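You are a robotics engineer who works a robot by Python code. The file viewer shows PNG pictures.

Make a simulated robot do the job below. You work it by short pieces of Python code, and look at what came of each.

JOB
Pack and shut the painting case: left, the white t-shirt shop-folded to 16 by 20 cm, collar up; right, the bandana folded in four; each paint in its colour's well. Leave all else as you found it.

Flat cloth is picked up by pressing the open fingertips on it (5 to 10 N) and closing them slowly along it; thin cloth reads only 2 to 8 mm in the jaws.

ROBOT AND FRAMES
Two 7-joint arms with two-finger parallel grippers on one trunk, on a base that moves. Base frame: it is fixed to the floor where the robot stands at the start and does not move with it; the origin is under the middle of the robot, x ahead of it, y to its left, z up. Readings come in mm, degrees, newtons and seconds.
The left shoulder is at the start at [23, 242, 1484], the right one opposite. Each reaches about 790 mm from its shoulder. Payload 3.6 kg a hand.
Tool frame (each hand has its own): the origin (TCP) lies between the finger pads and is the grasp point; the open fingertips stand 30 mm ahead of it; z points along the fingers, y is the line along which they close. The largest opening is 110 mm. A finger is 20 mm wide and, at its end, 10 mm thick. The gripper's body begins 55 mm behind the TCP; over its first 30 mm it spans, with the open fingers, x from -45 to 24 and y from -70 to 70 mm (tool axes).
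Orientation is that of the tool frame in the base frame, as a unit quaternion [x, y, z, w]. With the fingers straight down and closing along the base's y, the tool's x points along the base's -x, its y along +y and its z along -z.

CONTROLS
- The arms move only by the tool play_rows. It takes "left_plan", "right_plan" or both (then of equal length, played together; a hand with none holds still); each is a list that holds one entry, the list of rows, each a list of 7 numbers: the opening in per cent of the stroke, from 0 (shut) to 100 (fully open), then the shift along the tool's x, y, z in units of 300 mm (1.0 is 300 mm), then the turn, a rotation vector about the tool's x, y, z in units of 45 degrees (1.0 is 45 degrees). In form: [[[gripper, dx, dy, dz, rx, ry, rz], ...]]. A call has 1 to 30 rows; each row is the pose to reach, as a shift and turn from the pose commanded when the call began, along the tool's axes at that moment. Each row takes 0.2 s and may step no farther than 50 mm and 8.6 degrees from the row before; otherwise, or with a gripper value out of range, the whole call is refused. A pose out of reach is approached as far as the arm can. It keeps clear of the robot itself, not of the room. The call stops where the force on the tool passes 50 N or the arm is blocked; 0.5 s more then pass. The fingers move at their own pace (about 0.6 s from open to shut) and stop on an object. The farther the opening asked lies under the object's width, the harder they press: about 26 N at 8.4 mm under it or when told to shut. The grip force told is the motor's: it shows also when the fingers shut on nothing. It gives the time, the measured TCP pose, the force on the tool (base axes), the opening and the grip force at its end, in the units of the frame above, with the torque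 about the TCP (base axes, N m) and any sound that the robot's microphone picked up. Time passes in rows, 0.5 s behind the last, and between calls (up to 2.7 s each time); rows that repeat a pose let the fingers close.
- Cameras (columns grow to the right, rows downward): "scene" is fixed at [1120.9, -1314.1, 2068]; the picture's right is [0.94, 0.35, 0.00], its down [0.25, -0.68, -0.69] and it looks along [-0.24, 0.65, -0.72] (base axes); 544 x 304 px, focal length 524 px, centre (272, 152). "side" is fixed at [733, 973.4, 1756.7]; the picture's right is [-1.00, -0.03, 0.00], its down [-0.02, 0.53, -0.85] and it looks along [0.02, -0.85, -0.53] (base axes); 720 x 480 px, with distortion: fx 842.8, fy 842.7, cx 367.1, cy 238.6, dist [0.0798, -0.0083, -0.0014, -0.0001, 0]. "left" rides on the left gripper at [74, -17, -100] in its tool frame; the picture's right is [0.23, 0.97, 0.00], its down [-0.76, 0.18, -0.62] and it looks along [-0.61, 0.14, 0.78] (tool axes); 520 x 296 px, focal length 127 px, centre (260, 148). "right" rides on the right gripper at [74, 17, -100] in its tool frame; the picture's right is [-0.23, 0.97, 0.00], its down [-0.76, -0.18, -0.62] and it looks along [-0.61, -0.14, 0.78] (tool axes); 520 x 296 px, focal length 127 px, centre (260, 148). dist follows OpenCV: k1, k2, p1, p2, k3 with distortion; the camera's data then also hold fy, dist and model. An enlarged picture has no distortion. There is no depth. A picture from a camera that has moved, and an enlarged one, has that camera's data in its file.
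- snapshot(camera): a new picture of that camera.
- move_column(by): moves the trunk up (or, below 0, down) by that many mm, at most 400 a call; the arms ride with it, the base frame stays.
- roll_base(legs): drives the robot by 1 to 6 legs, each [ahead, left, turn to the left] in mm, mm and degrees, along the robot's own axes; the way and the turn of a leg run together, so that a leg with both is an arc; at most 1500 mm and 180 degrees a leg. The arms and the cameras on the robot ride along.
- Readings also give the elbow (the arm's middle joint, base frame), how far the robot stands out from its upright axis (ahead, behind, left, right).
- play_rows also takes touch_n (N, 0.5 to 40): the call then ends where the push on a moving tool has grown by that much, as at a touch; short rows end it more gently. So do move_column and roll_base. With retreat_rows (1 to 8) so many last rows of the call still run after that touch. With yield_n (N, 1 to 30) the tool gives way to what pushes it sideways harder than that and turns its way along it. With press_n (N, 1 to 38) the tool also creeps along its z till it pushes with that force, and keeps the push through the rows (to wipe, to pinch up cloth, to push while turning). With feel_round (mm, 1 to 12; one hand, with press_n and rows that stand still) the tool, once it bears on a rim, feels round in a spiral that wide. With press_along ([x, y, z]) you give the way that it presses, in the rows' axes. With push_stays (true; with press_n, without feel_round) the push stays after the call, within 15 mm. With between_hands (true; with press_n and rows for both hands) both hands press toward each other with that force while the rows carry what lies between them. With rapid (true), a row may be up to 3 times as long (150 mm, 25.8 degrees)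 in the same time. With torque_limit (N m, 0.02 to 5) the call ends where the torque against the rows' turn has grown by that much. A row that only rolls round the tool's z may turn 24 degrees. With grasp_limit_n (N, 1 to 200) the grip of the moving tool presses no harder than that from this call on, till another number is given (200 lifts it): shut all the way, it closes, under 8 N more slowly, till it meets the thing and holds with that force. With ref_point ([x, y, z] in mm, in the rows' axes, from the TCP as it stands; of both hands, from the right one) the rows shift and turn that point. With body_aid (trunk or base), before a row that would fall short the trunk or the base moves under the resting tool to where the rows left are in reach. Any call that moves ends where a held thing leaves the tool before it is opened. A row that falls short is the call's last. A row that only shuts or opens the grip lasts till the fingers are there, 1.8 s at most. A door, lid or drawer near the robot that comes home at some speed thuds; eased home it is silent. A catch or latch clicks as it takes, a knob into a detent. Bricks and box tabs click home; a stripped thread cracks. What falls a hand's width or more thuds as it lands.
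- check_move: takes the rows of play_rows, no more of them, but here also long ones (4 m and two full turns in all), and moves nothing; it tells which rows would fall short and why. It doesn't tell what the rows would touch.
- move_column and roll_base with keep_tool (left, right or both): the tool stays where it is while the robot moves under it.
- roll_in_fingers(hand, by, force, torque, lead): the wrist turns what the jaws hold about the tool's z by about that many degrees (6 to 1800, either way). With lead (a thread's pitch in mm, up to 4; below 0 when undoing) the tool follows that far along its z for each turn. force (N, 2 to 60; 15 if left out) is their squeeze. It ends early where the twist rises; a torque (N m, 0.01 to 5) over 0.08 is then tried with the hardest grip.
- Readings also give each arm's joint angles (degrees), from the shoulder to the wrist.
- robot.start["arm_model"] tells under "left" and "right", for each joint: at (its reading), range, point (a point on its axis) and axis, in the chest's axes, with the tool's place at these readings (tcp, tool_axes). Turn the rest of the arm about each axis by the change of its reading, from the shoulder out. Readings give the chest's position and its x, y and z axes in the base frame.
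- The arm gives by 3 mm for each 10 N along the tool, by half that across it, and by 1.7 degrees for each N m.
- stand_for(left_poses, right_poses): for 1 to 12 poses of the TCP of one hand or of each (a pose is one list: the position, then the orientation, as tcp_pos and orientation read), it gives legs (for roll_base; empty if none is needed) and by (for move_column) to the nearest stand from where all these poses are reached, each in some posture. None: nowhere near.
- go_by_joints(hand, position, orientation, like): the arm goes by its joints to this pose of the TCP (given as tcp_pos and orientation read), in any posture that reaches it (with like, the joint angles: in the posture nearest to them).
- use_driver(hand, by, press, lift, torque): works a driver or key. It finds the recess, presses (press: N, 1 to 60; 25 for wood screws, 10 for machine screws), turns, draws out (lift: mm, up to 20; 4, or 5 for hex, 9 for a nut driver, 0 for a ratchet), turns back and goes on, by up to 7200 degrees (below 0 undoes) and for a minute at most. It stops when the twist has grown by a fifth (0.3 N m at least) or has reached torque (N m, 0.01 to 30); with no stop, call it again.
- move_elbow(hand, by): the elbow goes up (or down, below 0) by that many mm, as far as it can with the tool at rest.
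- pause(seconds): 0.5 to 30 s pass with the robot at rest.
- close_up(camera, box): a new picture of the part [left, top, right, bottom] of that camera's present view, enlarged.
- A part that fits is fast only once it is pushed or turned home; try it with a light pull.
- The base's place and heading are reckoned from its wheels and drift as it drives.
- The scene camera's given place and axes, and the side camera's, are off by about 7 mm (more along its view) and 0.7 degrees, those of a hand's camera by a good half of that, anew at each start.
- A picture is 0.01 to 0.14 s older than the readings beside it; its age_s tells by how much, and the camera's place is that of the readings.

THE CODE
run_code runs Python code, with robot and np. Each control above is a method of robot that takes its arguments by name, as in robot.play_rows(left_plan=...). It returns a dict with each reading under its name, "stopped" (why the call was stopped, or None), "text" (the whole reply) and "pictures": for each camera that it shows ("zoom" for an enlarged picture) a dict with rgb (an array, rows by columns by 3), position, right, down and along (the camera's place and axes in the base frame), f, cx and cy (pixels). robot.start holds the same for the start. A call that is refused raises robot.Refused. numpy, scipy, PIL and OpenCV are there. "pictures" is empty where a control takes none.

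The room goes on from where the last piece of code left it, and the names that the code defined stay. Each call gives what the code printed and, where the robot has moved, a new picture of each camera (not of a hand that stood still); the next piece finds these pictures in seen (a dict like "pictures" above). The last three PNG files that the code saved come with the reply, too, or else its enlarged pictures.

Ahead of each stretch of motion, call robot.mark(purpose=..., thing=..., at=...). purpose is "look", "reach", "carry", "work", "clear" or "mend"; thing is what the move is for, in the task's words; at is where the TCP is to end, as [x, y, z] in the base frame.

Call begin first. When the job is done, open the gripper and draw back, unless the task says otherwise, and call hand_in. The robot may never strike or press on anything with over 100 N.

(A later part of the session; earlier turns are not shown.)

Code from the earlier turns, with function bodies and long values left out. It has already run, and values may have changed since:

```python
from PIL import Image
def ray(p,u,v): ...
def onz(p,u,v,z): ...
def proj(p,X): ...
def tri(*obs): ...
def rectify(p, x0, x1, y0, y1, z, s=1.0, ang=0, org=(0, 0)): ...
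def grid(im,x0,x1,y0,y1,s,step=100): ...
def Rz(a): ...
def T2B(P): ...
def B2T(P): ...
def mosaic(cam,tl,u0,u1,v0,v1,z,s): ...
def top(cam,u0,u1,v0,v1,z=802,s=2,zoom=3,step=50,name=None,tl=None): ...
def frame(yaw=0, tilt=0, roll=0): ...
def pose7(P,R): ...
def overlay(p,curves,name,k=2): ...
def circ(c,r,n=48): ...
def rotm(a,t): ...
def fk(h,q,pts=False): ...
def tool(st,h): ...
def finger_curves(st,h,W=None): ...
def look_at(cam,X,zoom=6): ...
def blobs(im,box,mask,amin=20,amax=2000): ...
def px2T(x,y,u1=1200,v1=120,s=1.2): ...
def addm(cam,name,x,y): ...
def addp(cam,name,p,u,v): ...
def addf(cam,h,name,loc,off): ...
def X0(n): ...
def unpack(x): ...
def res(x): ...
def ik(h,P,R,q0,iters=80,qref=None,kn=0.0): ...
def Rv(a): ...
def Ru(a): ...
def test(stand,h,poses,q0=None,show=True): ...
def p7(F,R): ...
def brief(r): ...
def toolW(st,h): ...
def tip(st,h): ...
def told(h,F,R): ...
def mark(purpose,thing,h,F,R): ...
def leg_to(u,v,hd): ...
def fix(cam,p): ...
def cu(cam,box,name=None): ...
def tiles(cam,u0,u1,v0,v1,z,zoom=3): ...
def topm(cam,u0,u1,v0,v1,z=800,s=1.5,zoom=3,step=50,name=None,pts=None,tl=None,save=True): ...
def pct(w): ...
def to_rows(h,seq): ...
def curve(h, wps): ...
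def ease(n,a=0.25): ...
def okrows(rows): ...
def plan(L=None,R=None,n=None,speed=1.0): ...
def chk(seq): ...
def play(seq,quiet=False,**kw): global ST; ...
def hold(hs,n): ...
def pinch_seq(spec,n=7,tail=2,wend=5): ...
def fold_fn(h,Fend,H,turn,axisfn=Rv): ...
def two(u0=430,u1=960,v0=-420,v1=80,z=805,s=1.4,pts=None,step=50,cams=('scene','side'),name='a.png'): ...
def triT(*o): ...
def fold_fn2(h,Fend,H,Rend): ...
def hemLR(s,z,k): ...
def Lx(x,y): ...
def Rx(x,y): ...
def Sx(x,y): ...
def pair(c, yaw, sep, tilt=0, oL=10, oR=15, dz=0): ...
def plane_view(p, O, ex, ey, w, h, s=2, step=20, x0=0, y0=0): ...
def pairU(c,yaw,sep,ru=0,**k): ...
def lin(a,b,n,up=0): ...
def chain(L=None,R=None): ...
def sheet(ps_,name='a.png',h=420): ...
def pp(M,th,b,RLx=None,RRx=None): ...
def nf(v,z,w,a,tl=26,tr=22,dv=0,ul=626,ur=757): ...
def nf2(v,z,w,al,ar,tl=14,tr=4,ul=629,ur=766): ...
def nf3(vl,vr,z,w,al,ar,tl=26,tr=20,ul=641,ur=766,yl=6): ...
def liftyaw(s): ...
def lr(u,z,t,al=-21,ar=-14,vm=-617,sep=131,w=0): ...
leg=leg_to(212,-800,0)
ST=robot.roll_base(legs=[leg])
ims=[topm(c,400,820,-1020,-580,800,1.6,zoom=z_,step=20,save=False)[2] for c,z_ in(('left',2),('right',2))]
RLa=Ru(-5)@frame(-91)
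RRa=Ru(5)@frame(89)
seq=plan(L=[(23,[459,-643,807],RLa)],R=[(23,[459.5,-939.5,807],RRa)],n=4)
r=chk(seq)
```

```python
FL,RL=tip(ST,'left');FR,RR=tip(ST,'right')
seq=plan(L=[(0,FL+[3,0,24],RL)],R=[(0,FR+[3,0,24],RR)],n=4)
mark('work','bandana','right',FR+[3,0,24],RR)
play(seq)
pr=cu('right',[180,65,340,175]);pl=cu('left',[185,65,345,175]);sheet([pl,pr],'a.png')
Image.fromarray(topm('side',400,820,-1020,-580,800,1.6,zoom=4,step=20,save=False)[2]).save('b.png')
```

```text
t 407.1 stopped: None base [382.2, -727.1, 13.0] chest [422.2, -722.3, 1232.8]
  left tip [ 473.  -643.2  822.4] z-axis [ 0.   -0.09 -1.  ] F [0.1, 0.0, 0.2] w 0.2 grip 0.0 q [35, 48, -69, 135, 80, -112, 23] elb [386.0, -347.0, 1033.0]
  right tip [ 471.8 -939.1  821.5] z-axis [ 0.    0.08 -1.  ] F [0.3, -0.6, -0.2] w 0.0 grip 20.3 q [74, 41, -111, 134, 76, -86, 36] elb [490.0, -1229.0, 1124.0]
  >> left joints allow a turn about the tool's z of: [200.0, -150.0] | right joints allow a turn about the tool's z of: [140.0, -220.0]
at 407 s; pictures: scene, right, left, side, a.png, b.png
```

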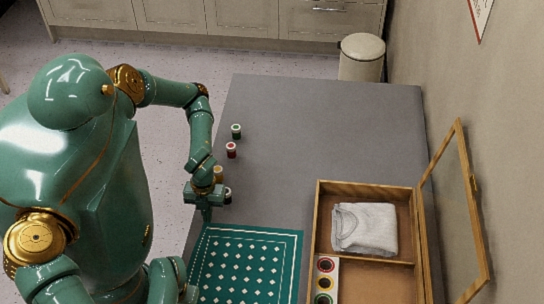

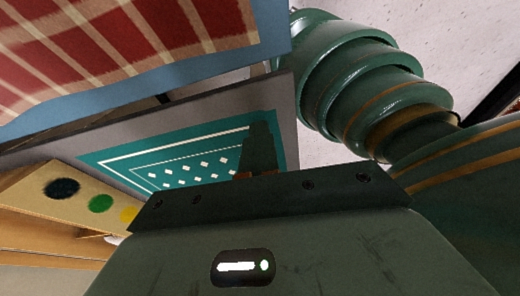

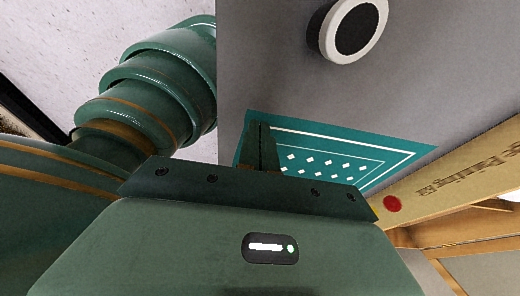

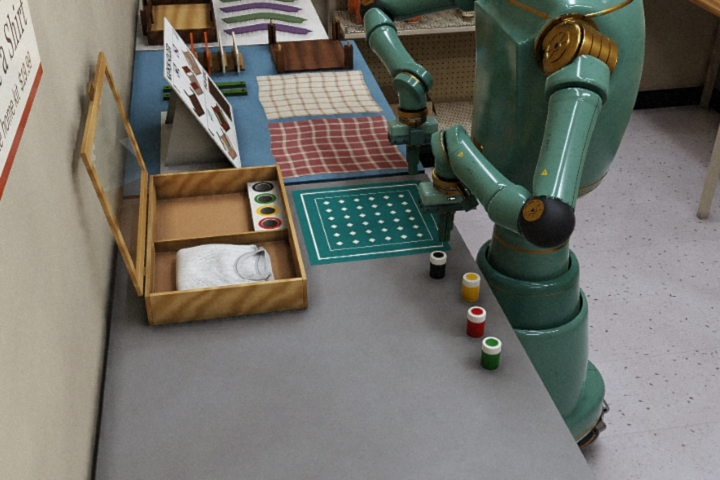

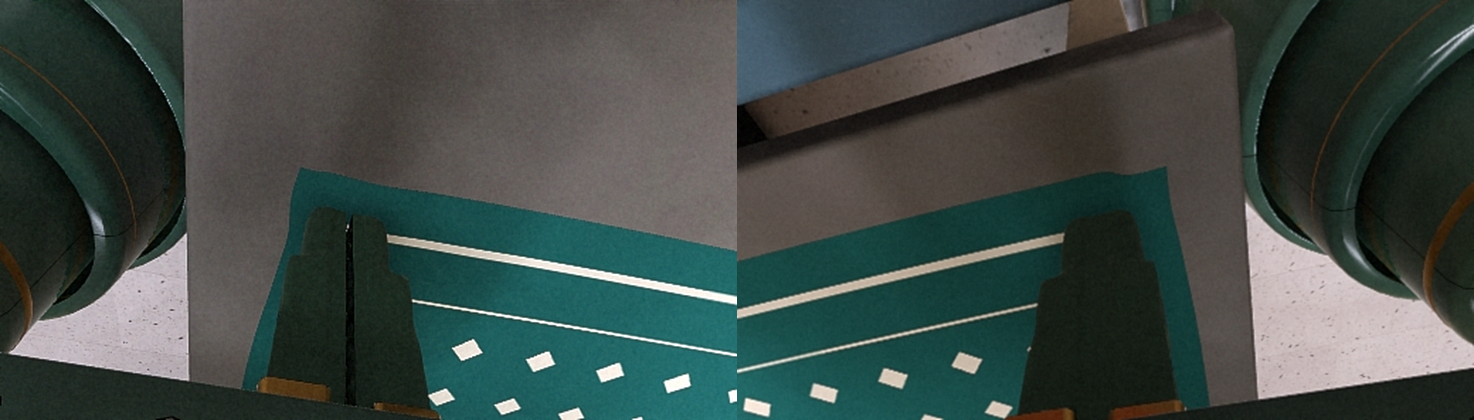

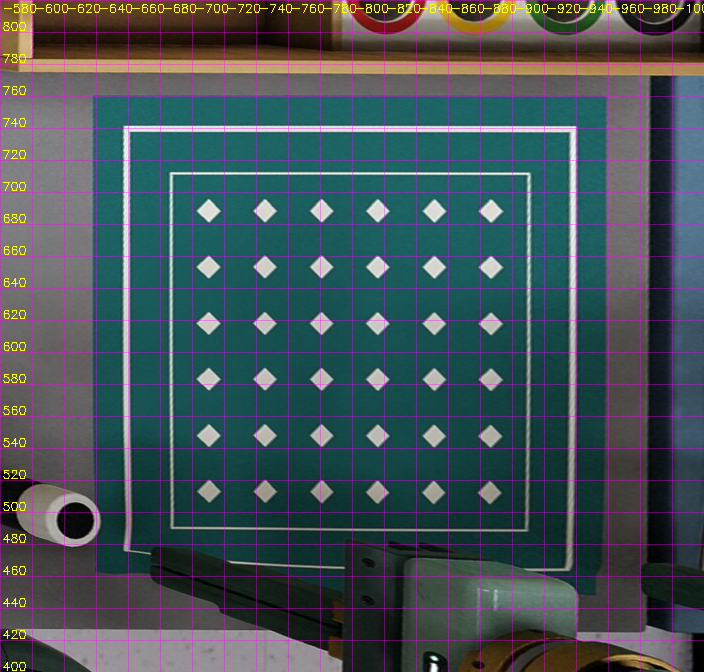

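```python
ps=cu('side',[400,215,480,268]);pq=cu('scene',[180,200,250,250]);sheet([ps,pq],'b.png',480)
a=topm('left',410,530,-700,-580,800,4,zoom=3,step=20,save=False,pts=[tip(ST,'left')[0]])[2]
b=topm('right',410,530,-1000,-880,800,4,zoom=3,step=20,save=False,pts=[tip(ST,'right')[0]])[2]
Image.fromarray(np.hstack([a,b])).save('a.png')
pl=cu('left',[230,95,290,140]);Image.fromarray(pl['rgb']).save('c.png')
```

```text
at 407 s; pictures: b.png, a.png, c.png
```

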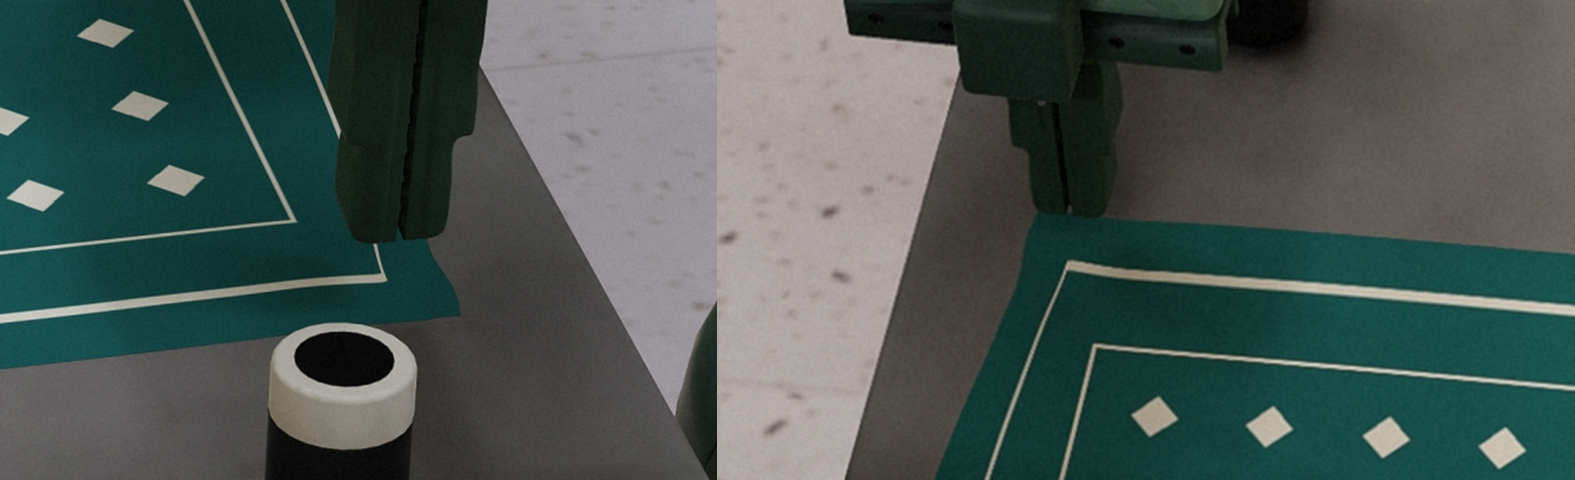

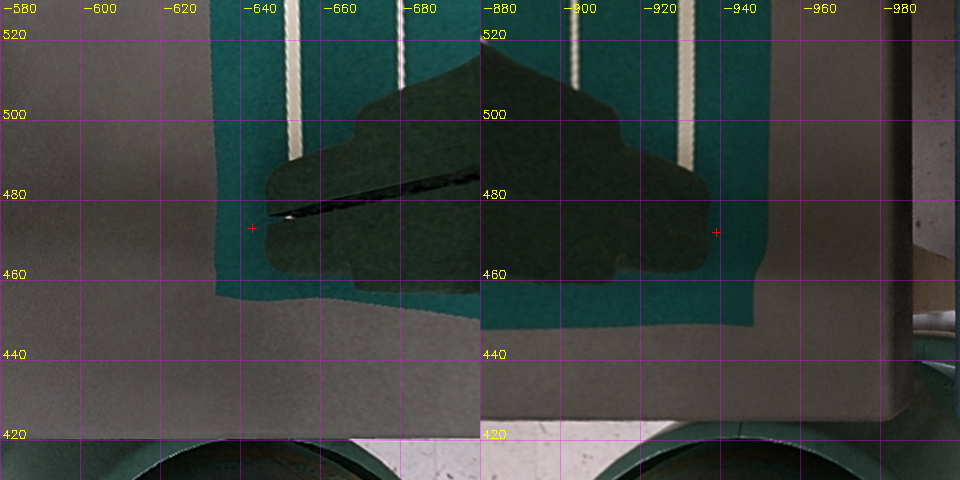

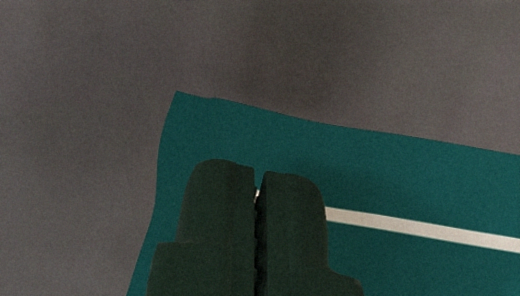

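```python
RLa=Ru(-3)@frame(-91);RRa=Ru(3)@frame(89)
seq=plan(L=[(36,[479,-645,820],RLa),(38,[480,-646,807],RLa)],R=[(42,[476,-937,820],RRa),(44,[477,-936,807],RRa)],n=5)
r=chk(seq)
if 'every row' in r['text']:
    mark('mend','bandana','right',[477,-936,800],RRa)
    play(seq,quiet=True)
    play(hold(['left','right'],5),press_n=7,quiet=True)
    play(pinch_seq({'left':[.5,0,0],'right':[.5,0,0]},n=10,tail=2,wend=3),press_n=7)
    pr=cu('right',[200,75,330,165]);pl=cu('left',[195,75,325,165]);sheet([pl,pr],'a.png')
    Image.fromarray(topm('side',400,820,-1020,-580,800,1.6,zoom=4,step=20,save=False)[2]).save('b.png')
```

```text
5 rows: every row is in reach
t 417.0 stopped: None base [382.2, -727.1, 13.0] chest [421.5, -722.9, 1232.8]
  left tip [ 487.2 -647.7  800.1] z-axis [-0.   -0.06 -1.  ] F [-1.7, 0.3, 7.0] w 2.0 grip 15.6 q [35, 44, -70, 129, 79, -111, 20] elb [392.0, -362.0, 1022.0]
  right tip [ 486.8 -934.7  799.4] z-axis [ 0.01  0.05 -1.  ] F [-0.2, -2.3, 9.4] w 0.2 grip 0.1 q [72, 38, -111, 127, 76, -86, 34] elb [497.0, -1214.0, 1114.0]
  >> left joints allow a turn about the tool's z of: [190.0, -180.0] | right joints allow a turn about the tool's z of: [140.0, -220.0]
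at 417 s; pictures: scene, right, left, side, a.png, b.png
```

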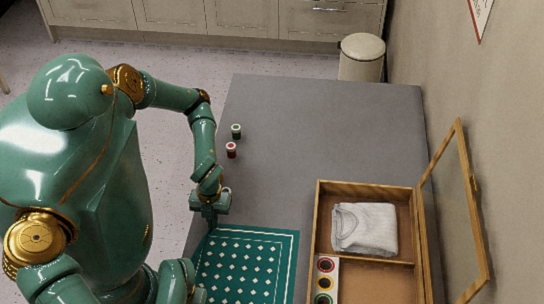

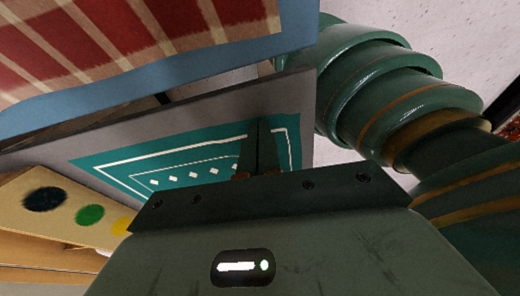

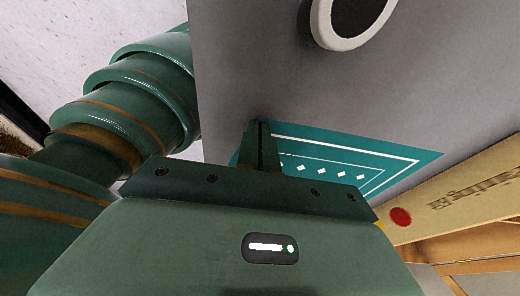

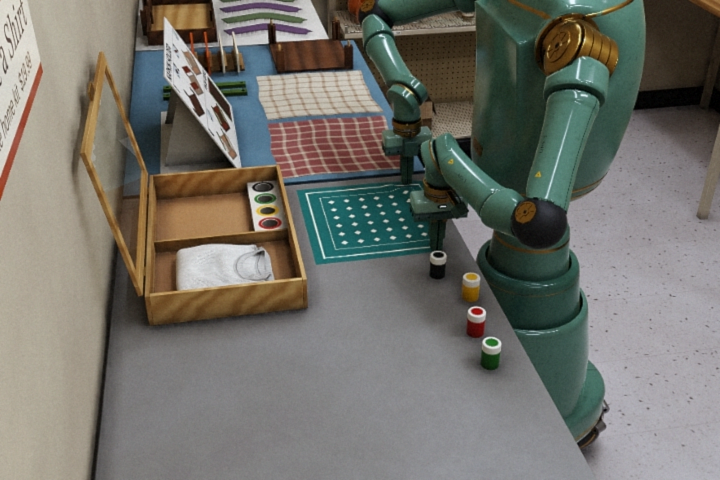

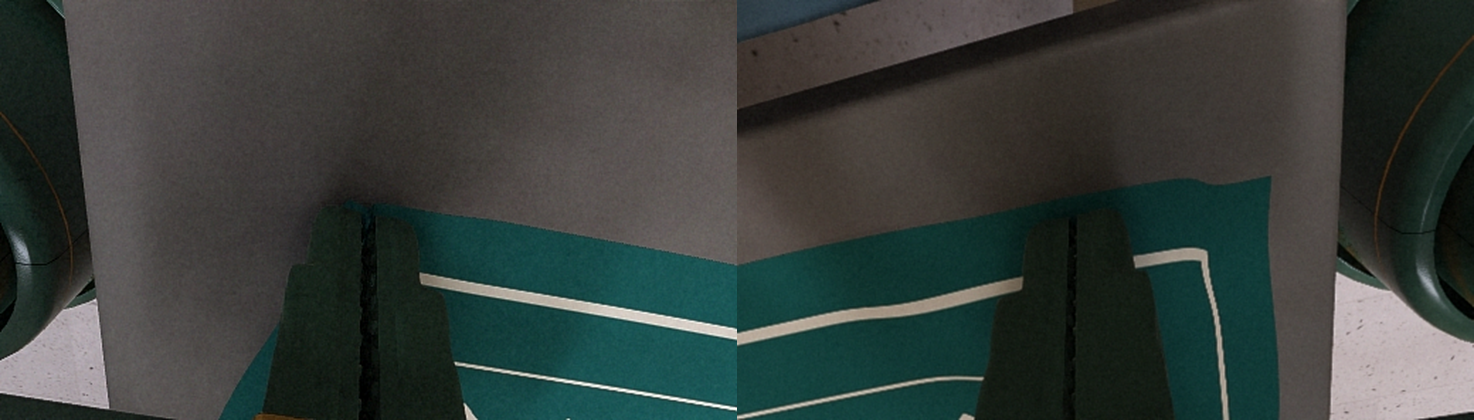

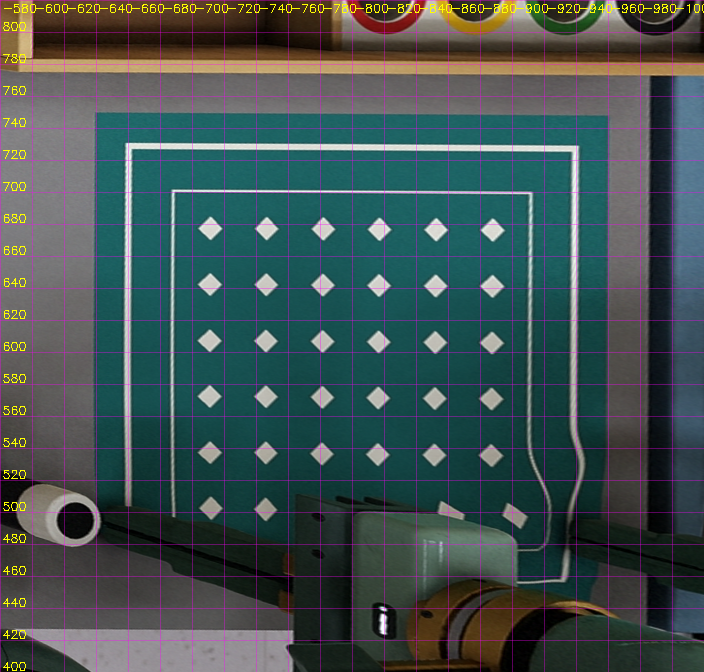

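```python
RRa=Rv(1.5)@Ru(3)@frame(89)
FR,RR=tip(ST,'right')
seq={'right':[(0,FR+[0,0,8],RR),(10,FR+[-6,0,22],RR),(34,np.array([468,-937,827.]),RRa),(44,np.array([464,-937,825.]),RRa)]}
mark('mend','bandana','right',[464,-937,825],RRa)
play(seq)
b=topm('right',410,570,-1000,-860,800,4,zoom=3,step=20,save=False,pts=[tip(ST,'right')[0]])[2]
Image.fromarray(b).save('a.png')
```

```text
t 418.5 stopped: None base [382.2, -727.1, 13.0] chest [422.0, -722.9, 1232.8]
  left tip [ 487.5 -647.9  800.1] z-axis [-0.   -0.06 -1.  ] F [-1.4, 0.3, 7.0] w 2.0 grip 15.5 q [35, 44, -70, 129, 79, -111, 20] elb [392.0, -362.0, 1022.0]
  right tip [ 464.7 -937.9  822.2] z-axis [ 0.02  0.05 -1.  ] F [0.3, -0.2, 0.0] w 44.0 grip 0.1 q [74, 40, -112, 135, 76, -90, 40] elb [497.0, -1221.0, 1122.0]
  >> right joints allow a turn about the tool's z of: [130.0, -230.0]
at 419 s; pictures: scene, right, side, a.png
```

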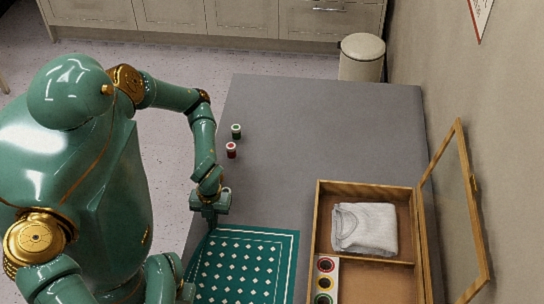

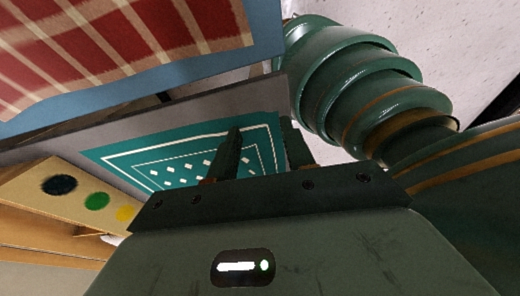

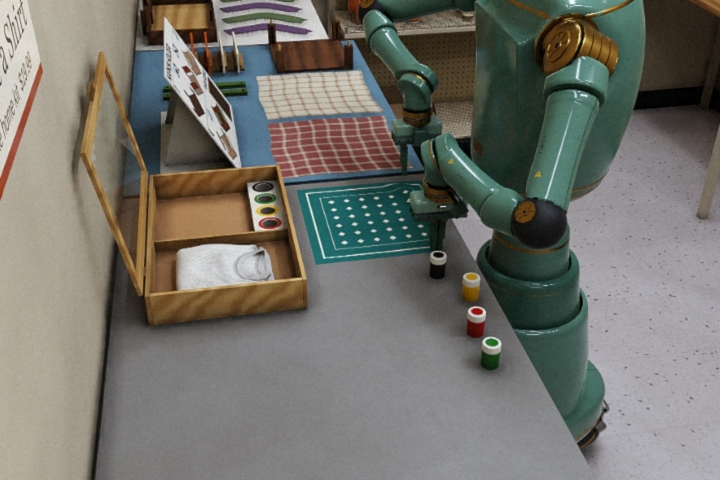

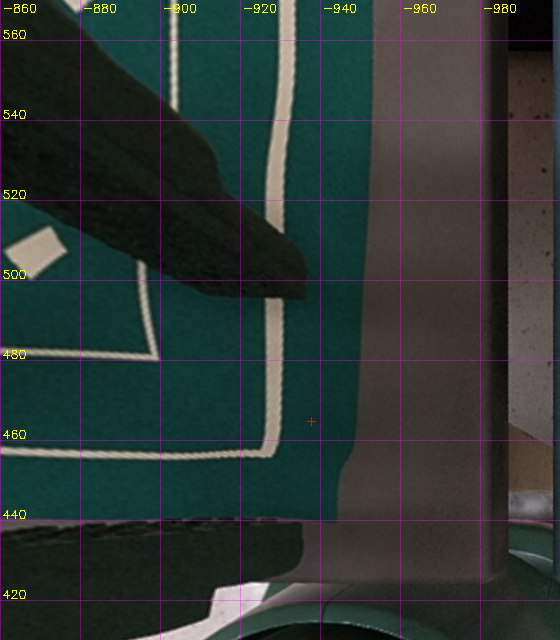

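```python
RRa=Rv(1.5)@Ru(2)@frame(89)
seq=plan(R=[(40,[467,-933,806],RRa)],n=3)
mark('mend','bandana','right',[467,-933,800],RRa)
play(seq,quiet=True)
play(hold(['right'],4),press_n=7)
play(pinch_seq({'right':[.7,0,0]},n=9,tail=2,wend=3),press_n=7)
pr=cu('right',[200,75,330,165]);sheet([pr],'a.png')
```

```text
t 421.1 stopped: None base [382.2, -727.1, 13.0] chest [421.8, -722.9, 1232.8]
  left tip [ 487.5 -647.9  800.1] z-axis [-0.   -0.06 -1.  ] F [-1.3, 0.2, 7.4] w 2.0 grip 16.1 q [35, 44, -70, 129, 79, -111, 20] elb [392.0, -362.0, 1022.0]
  right tip [ 467.6 -931.8  799.2] z-axis [ 0.02  0.04 -1.  ] F [0.4, -0.6, 4.2] w 40.0 grip 0.0 q [71, 37, -113, 130, 73, -90, 40] elb [498.0, -1208.0, 1107.0]
  >> right joints allow a turn about the tool's z of: [140.0, -230.0]
t 423.4 stopped: None base [382.2, -727.1, 13.0] chest [421.6, -722.9, 1232.8]
  left tip [ 487.5 -647.8  800.1] z-axis [-0.   -0.06 -1.  ] F [-0.8, 0.1, 6.6] w 2.0 grip 15.4 q [35, 44, -70, 129, 79, -111, 20] elb [392.0, -362.0, 1022.0]
  right tip [ 479.3 -931.8  799.2] z-axis [ 0.03  0.03 -1.  ] F [-1.2, -1.2, 6.8] w 1.8 grip 25.9 q [72, 36, -112, 129, 74, -89, 38] elb [501.0, -1207.0, 1110.0]
  >> right joints allow a turn about the tool's z of: [140.0, -220.0]
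at 423 s; pictures: scene, right, side, a.png
```

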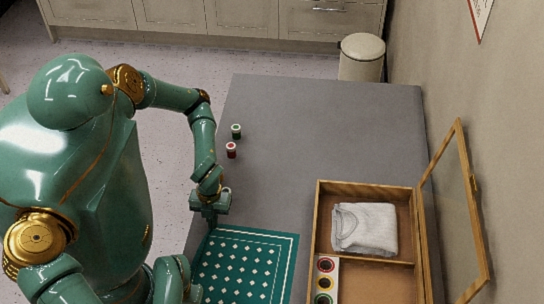

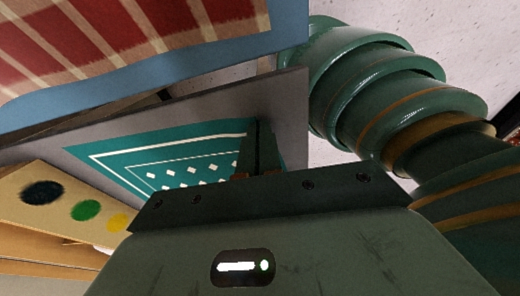

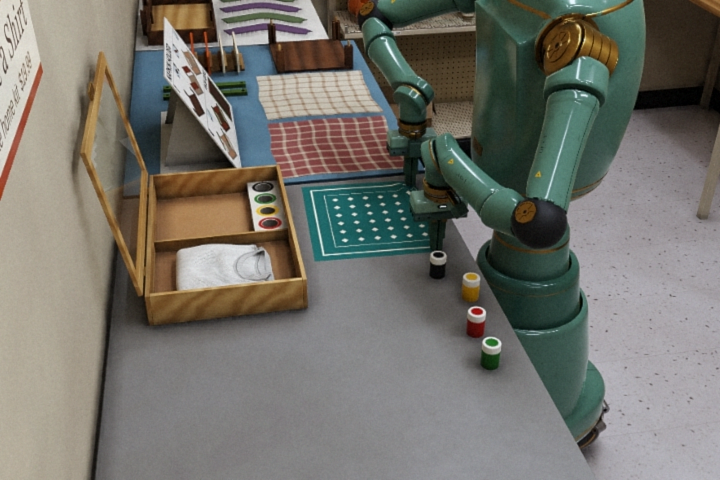

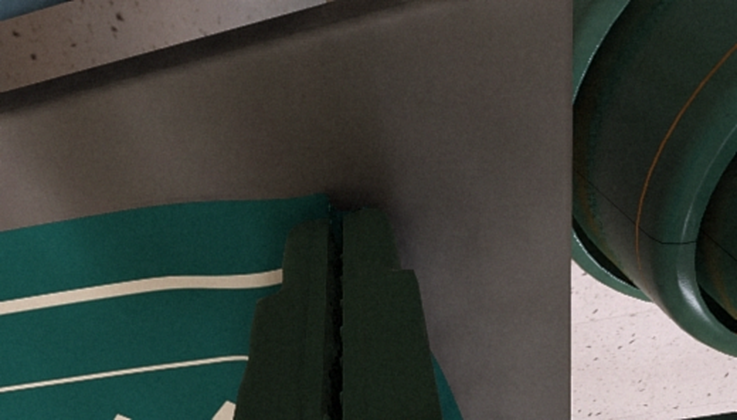

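```python
a=topm('side',400,820,-1020,-580,800,1.6,zoom=4,step=20,save=False)[2]
b=topm('scene',400,820,-1020,-580,800,1.6,zoom=4,step=20,save=False)[2]
Image.fromarray(np.hstack([a,b])).save('b.png')
```

```text
at 423 s; pictures: b.png
```

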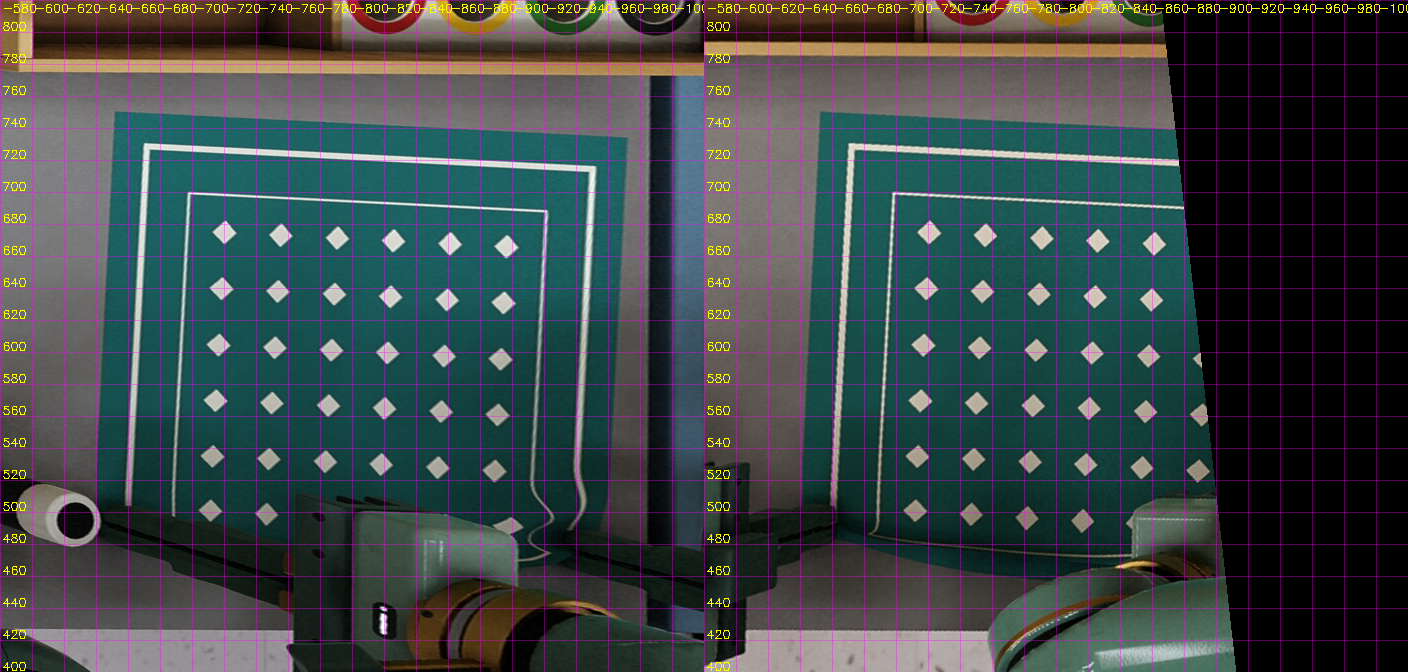

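```python
RLe=Rv(-8)@Ru(-4)@frame(-93);RRe=Rv(-8)@Ru(4)@frame(87)
fl=fold_fn2('left',[684,-656,814],78,RLe);fr=fold_fn2('right',[674,-949,814],78,RRe)
ss=ease(13,.15);seq={'left':[fl(s) for s in ss],'right':[fr(s) for s in ss]}
r=chk(seq)
if 'every row' in r['text']:
    mark('work','bandana','right',[674,-949,814],RRe)
    play(seq)
    a=topm('side',500,800,-1020,-580,803,1.6,zoom=4,step=20,save=False)[2]
    b=topm('scene',500,800,-1020,-580,803,1.6,zoom=4,step=20,save=False)[2]
    Image.fromarray(np.hstack([a,b])).save('b.png')
    pr=cu('right',[170,60,380,190]);pl=cu('left',[150,60,360,190]);sheet([pl,pr],'a.png')
```

```text
13 rows: every row is in reach
t 427.1 stopped: None base [382.2, -727.1, 13.0] chest [422.7, -722.2, 1231.9]
  left tip [ 684.5 -654.5  811.7] z-axis [-0.13 -0.07 -0.99] F [0.6, -1.2, 0.0] w 2.0 grip 15.4 q [54, 25, -61, 81, 98, -115, -8] elb [493.0, -448.0, 1045.0]
  right tip [ 674.9 -949.9  811.7] z-axis [-0.14  0.07 -0.99] F [-0.3, 1.0, 0.0] w 1.8 grip 26.4 q [78, 29, -98, 83, 110, -86, -8] elb [532.0, -1171.0, 1134.0]
  >> left joints allow a turn about the tool's z of: [160.0, -180.0] | right joints allow a turn about the tool's z of: [200.0, -170.0]
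at 427 s; pictures: scene, right, left, side, b.png, a.png
```

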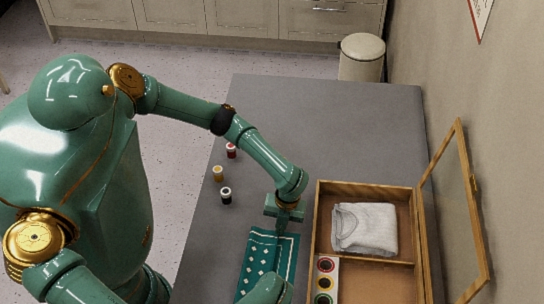

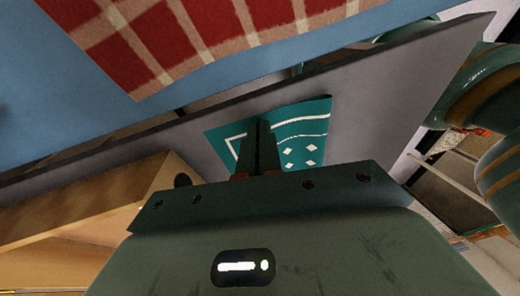

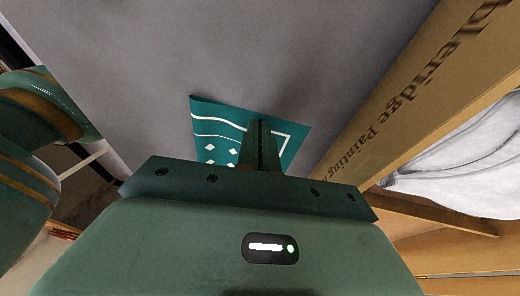

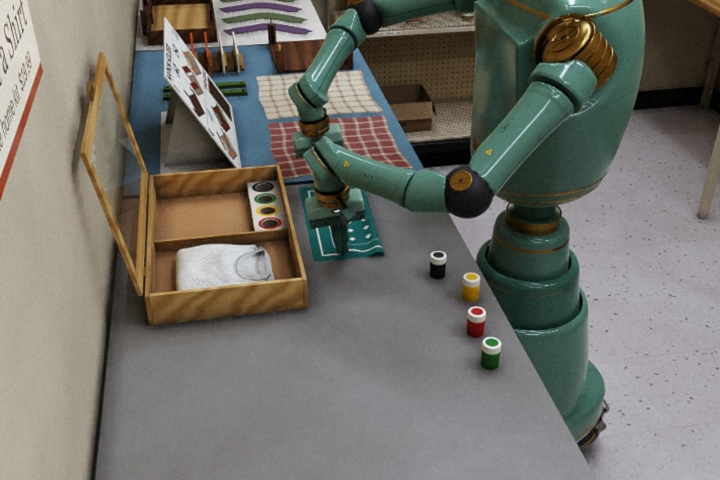

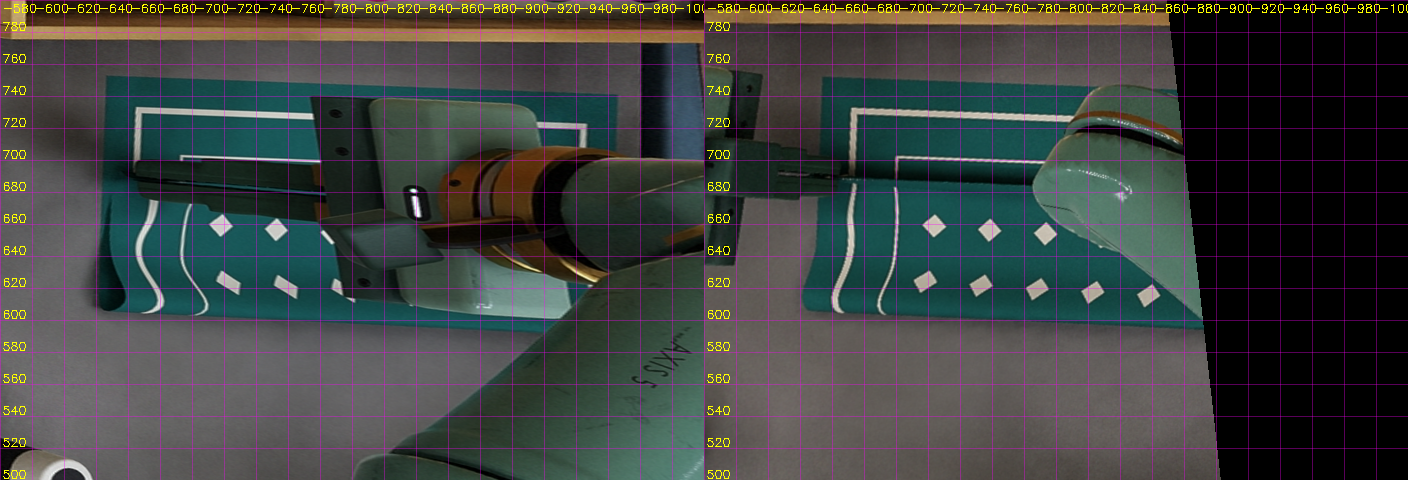

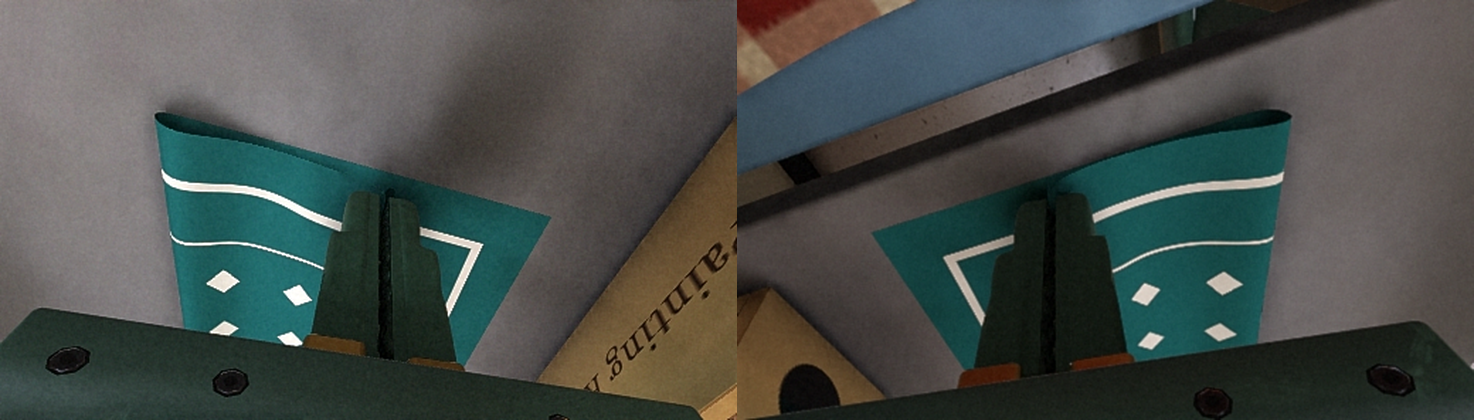

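```python
def bb(du,z,w,t,dv=0):
    return (w,np.array([684+du,-656-dv,z],float),Rv(t)@Ru(-4)@frame(-93)),(w,np.array([674+du,-949+dv,z],float),Rv(t)@Ru(4)@frame(87))
rows=[bb(3,810,0,-8,1),bb(9,809,12,-8,1),bb(20,810,24,-7,1),bb(35,812,26,-6,1),bb(48,817,26,-5,1),bb(54,830,26,-3,1),bb(50,850,28,0,1),bb(46,860,30,2,1)]
seq={'left':[r_[0] for r_ in rows],'right':[r_[1] for r_ in rows]}
r=chk(seq)
if 'every row' in r['text']:
    mark('clear','bandana','right',rows[-1][1][1],rows[-1][1][2])
    play(seq)
    a=topm('side',560,800,-1020,-580,803,1.6,zoom=4,step=20,save=False)[2]
    b=topm('scene',560,800,-1020,-580,803,1.6,zoom=4,step=20,save=False)[2]
    Image.fromarray(np.hstack([a,b])).save('b.png')
    pr=cu('right',[200,50,400,180]);pl=cu('left',[130,50,330,180]);sheet([pl,pr],'a.png')
```

```text
8 rows: every row is in reach
t 429.8 stopped: None base [382.2, -727.1, 13.0] chest [422.6, -722.3, 1232.8]
  left tip [ 730.4 -656.5  859.2] z-axis [ 0.03 -0.07 -1.  ] F [0.0, 0.3, 0.4] w 31.2 grip 0.1 q [58, 25, -58, 84, 93, -114, -8] elb [504.0, -449.0, 1060.0]
  right tip [ 718.9 -947.9  860.1] z-axis [ 0.03  0.07 -1.  ] F [0.5, -0.3, -0.2] w 30.1 grip 0.1 q [82, 31, -96, 87, 104, -85, -5] elb [536.0, -1178.0, 1159.0]
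  >> left joints allow a turn about the tool's z of: [160.0, -180.0] | right joints allow a turn about the tool's z of: [180.0, -170.0]
at 430 s; pictures: scene, right, left, side, b.png, a.png
```

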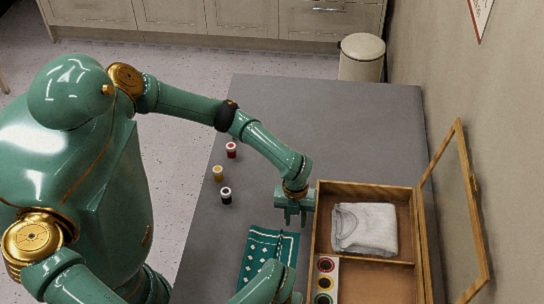

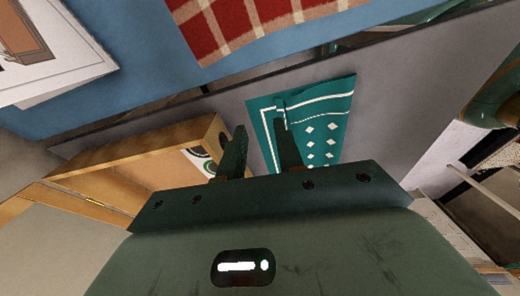

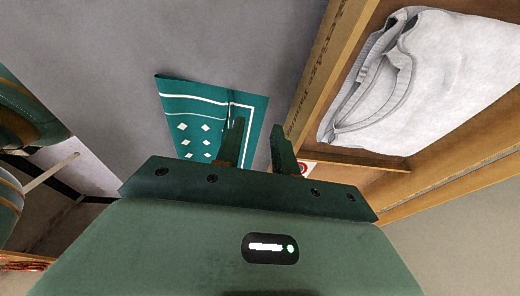

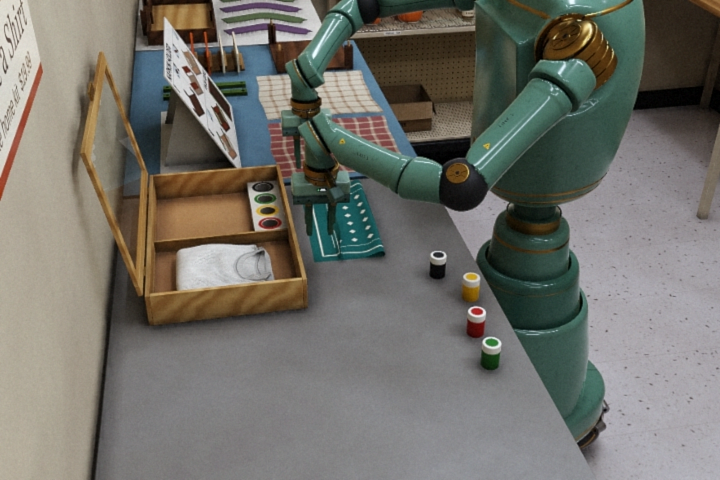

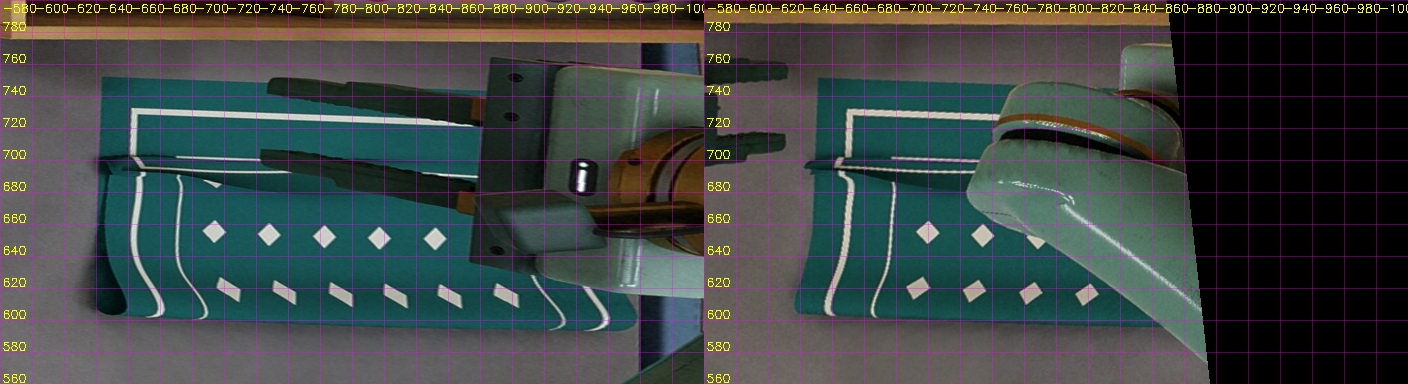

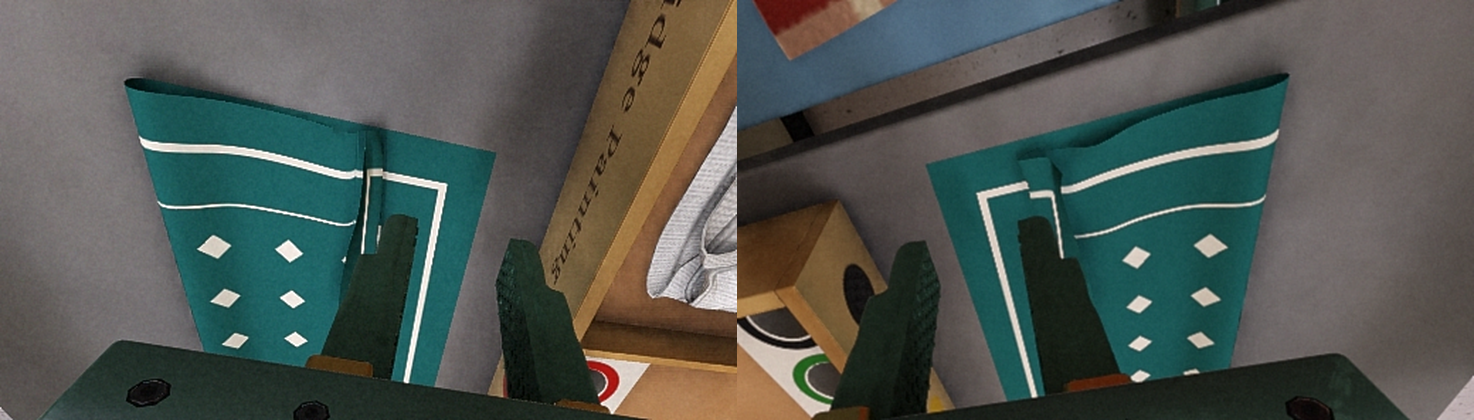

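```python
two(540,800,-1000,-600,z=805,s=2.0)
pl=robot.snapshot(camera='left')['pictures']['left'];pr=robot.snapshot(camera='right')['pictures']['right']
sheet([pl,pr],'b.png',500)
ps=robot.snapshot(camera='scene')['pictures']['scene'];pd=robot.snapshot(camera='side')['pictures']['side']
sheet([ps,pd],'c.png',600)
brief(ST)
```

```text
t 429.8 stopped: None base [382.2, -727.1, 13.0] chest [422.6, -722.3, 1232.8]
  left tip [ 730.4 -656.5  859.2] z-axis [ 0.03 -0.07 -1.  ] F [0.0, 0.3, 0.4] w 31.2 grip 0.1 q [58, 25, -58, 84, 93, -114, -8] elb [504.0, -449.0, 1060.0]
  right tip [ 718.9 -947.9  860.1] z-axis [ 0.03  0.07 -1.  ] F [0.5, -0.3, -0.2] w 30.1 grip 0.1 q [82, 31, -96, 87, 104, -85, -5] elb [536.0, -1178.0, 1159.0]
  >> left joints allow a turn about the tool's z of: [160.0, -180.0] | right joints allow a turn about the tool's z of: [180.0, -170.0]
at 430 s; pictures: a.png, b.png, c.png
```

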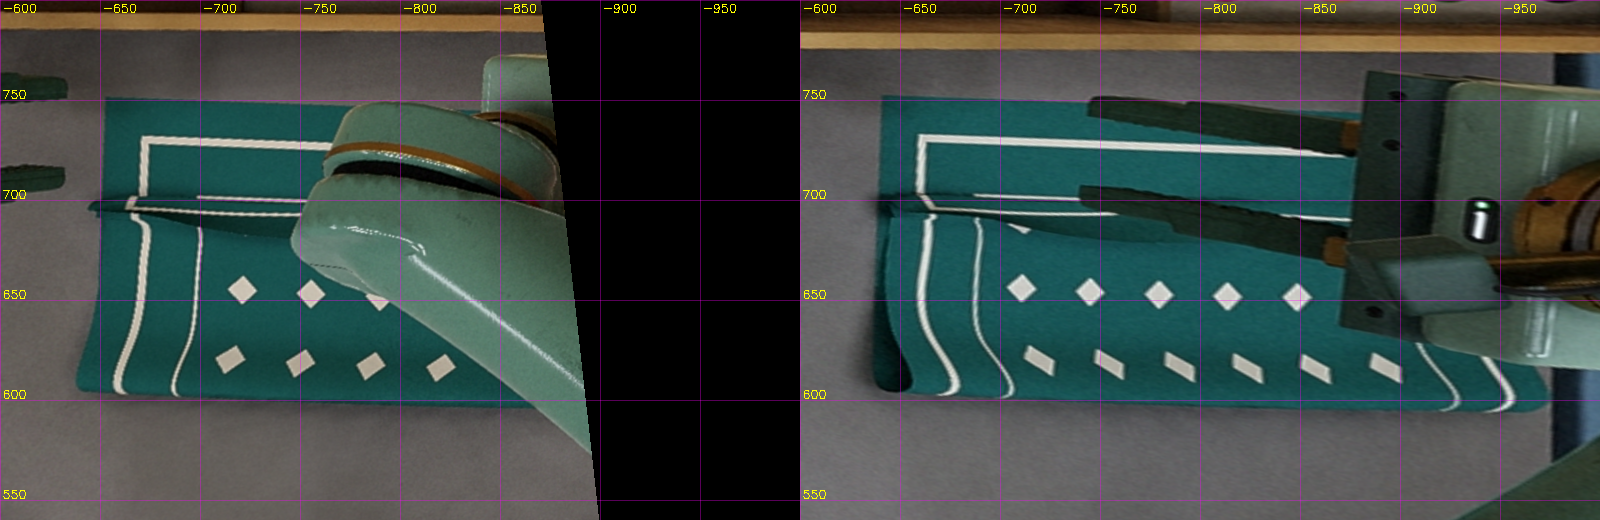

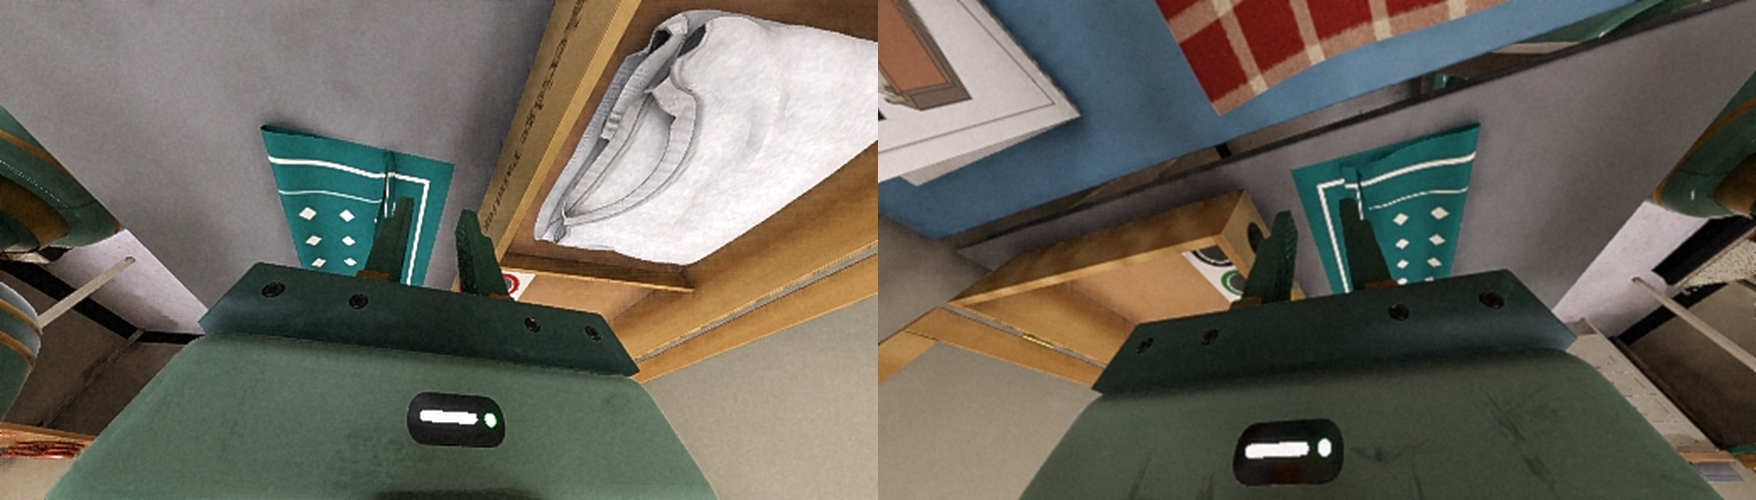

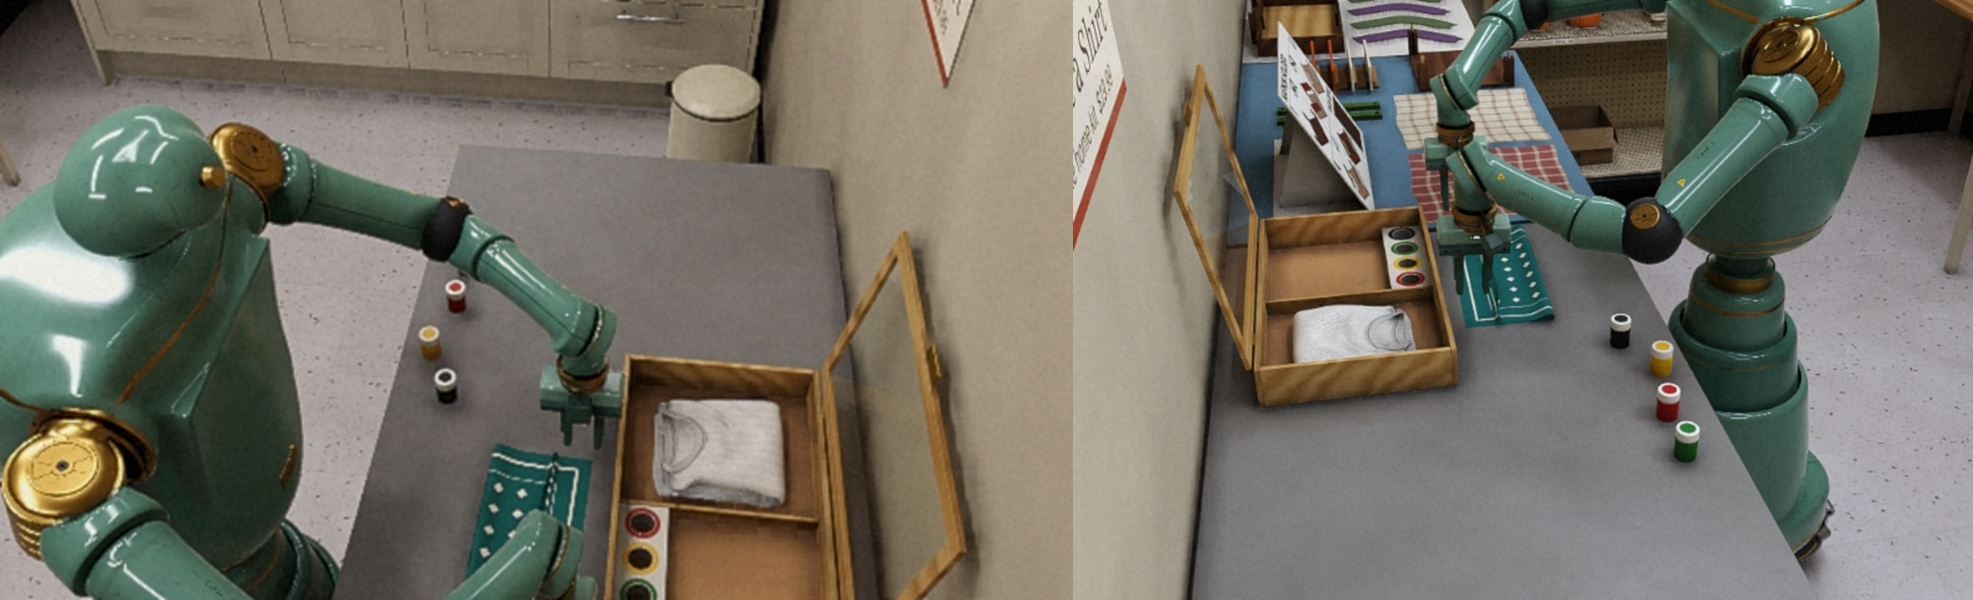

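```python
def pj(cam,X):
    p=fix(cam,robot.snapshot(camera=cam)['pictures'][cam]) if True else None
    return p
a=cu('side',[310,230,360,270]);b=cu('scene',[260,215,310,255]);
c=cu('left',[205,75,275,135]);d=cu('right',[235,75,315,135])
sheet([a,b],'a.png',600);sheet([c,d],'b.png',600)
```

```text
at 430 s; pictures: a.png
```

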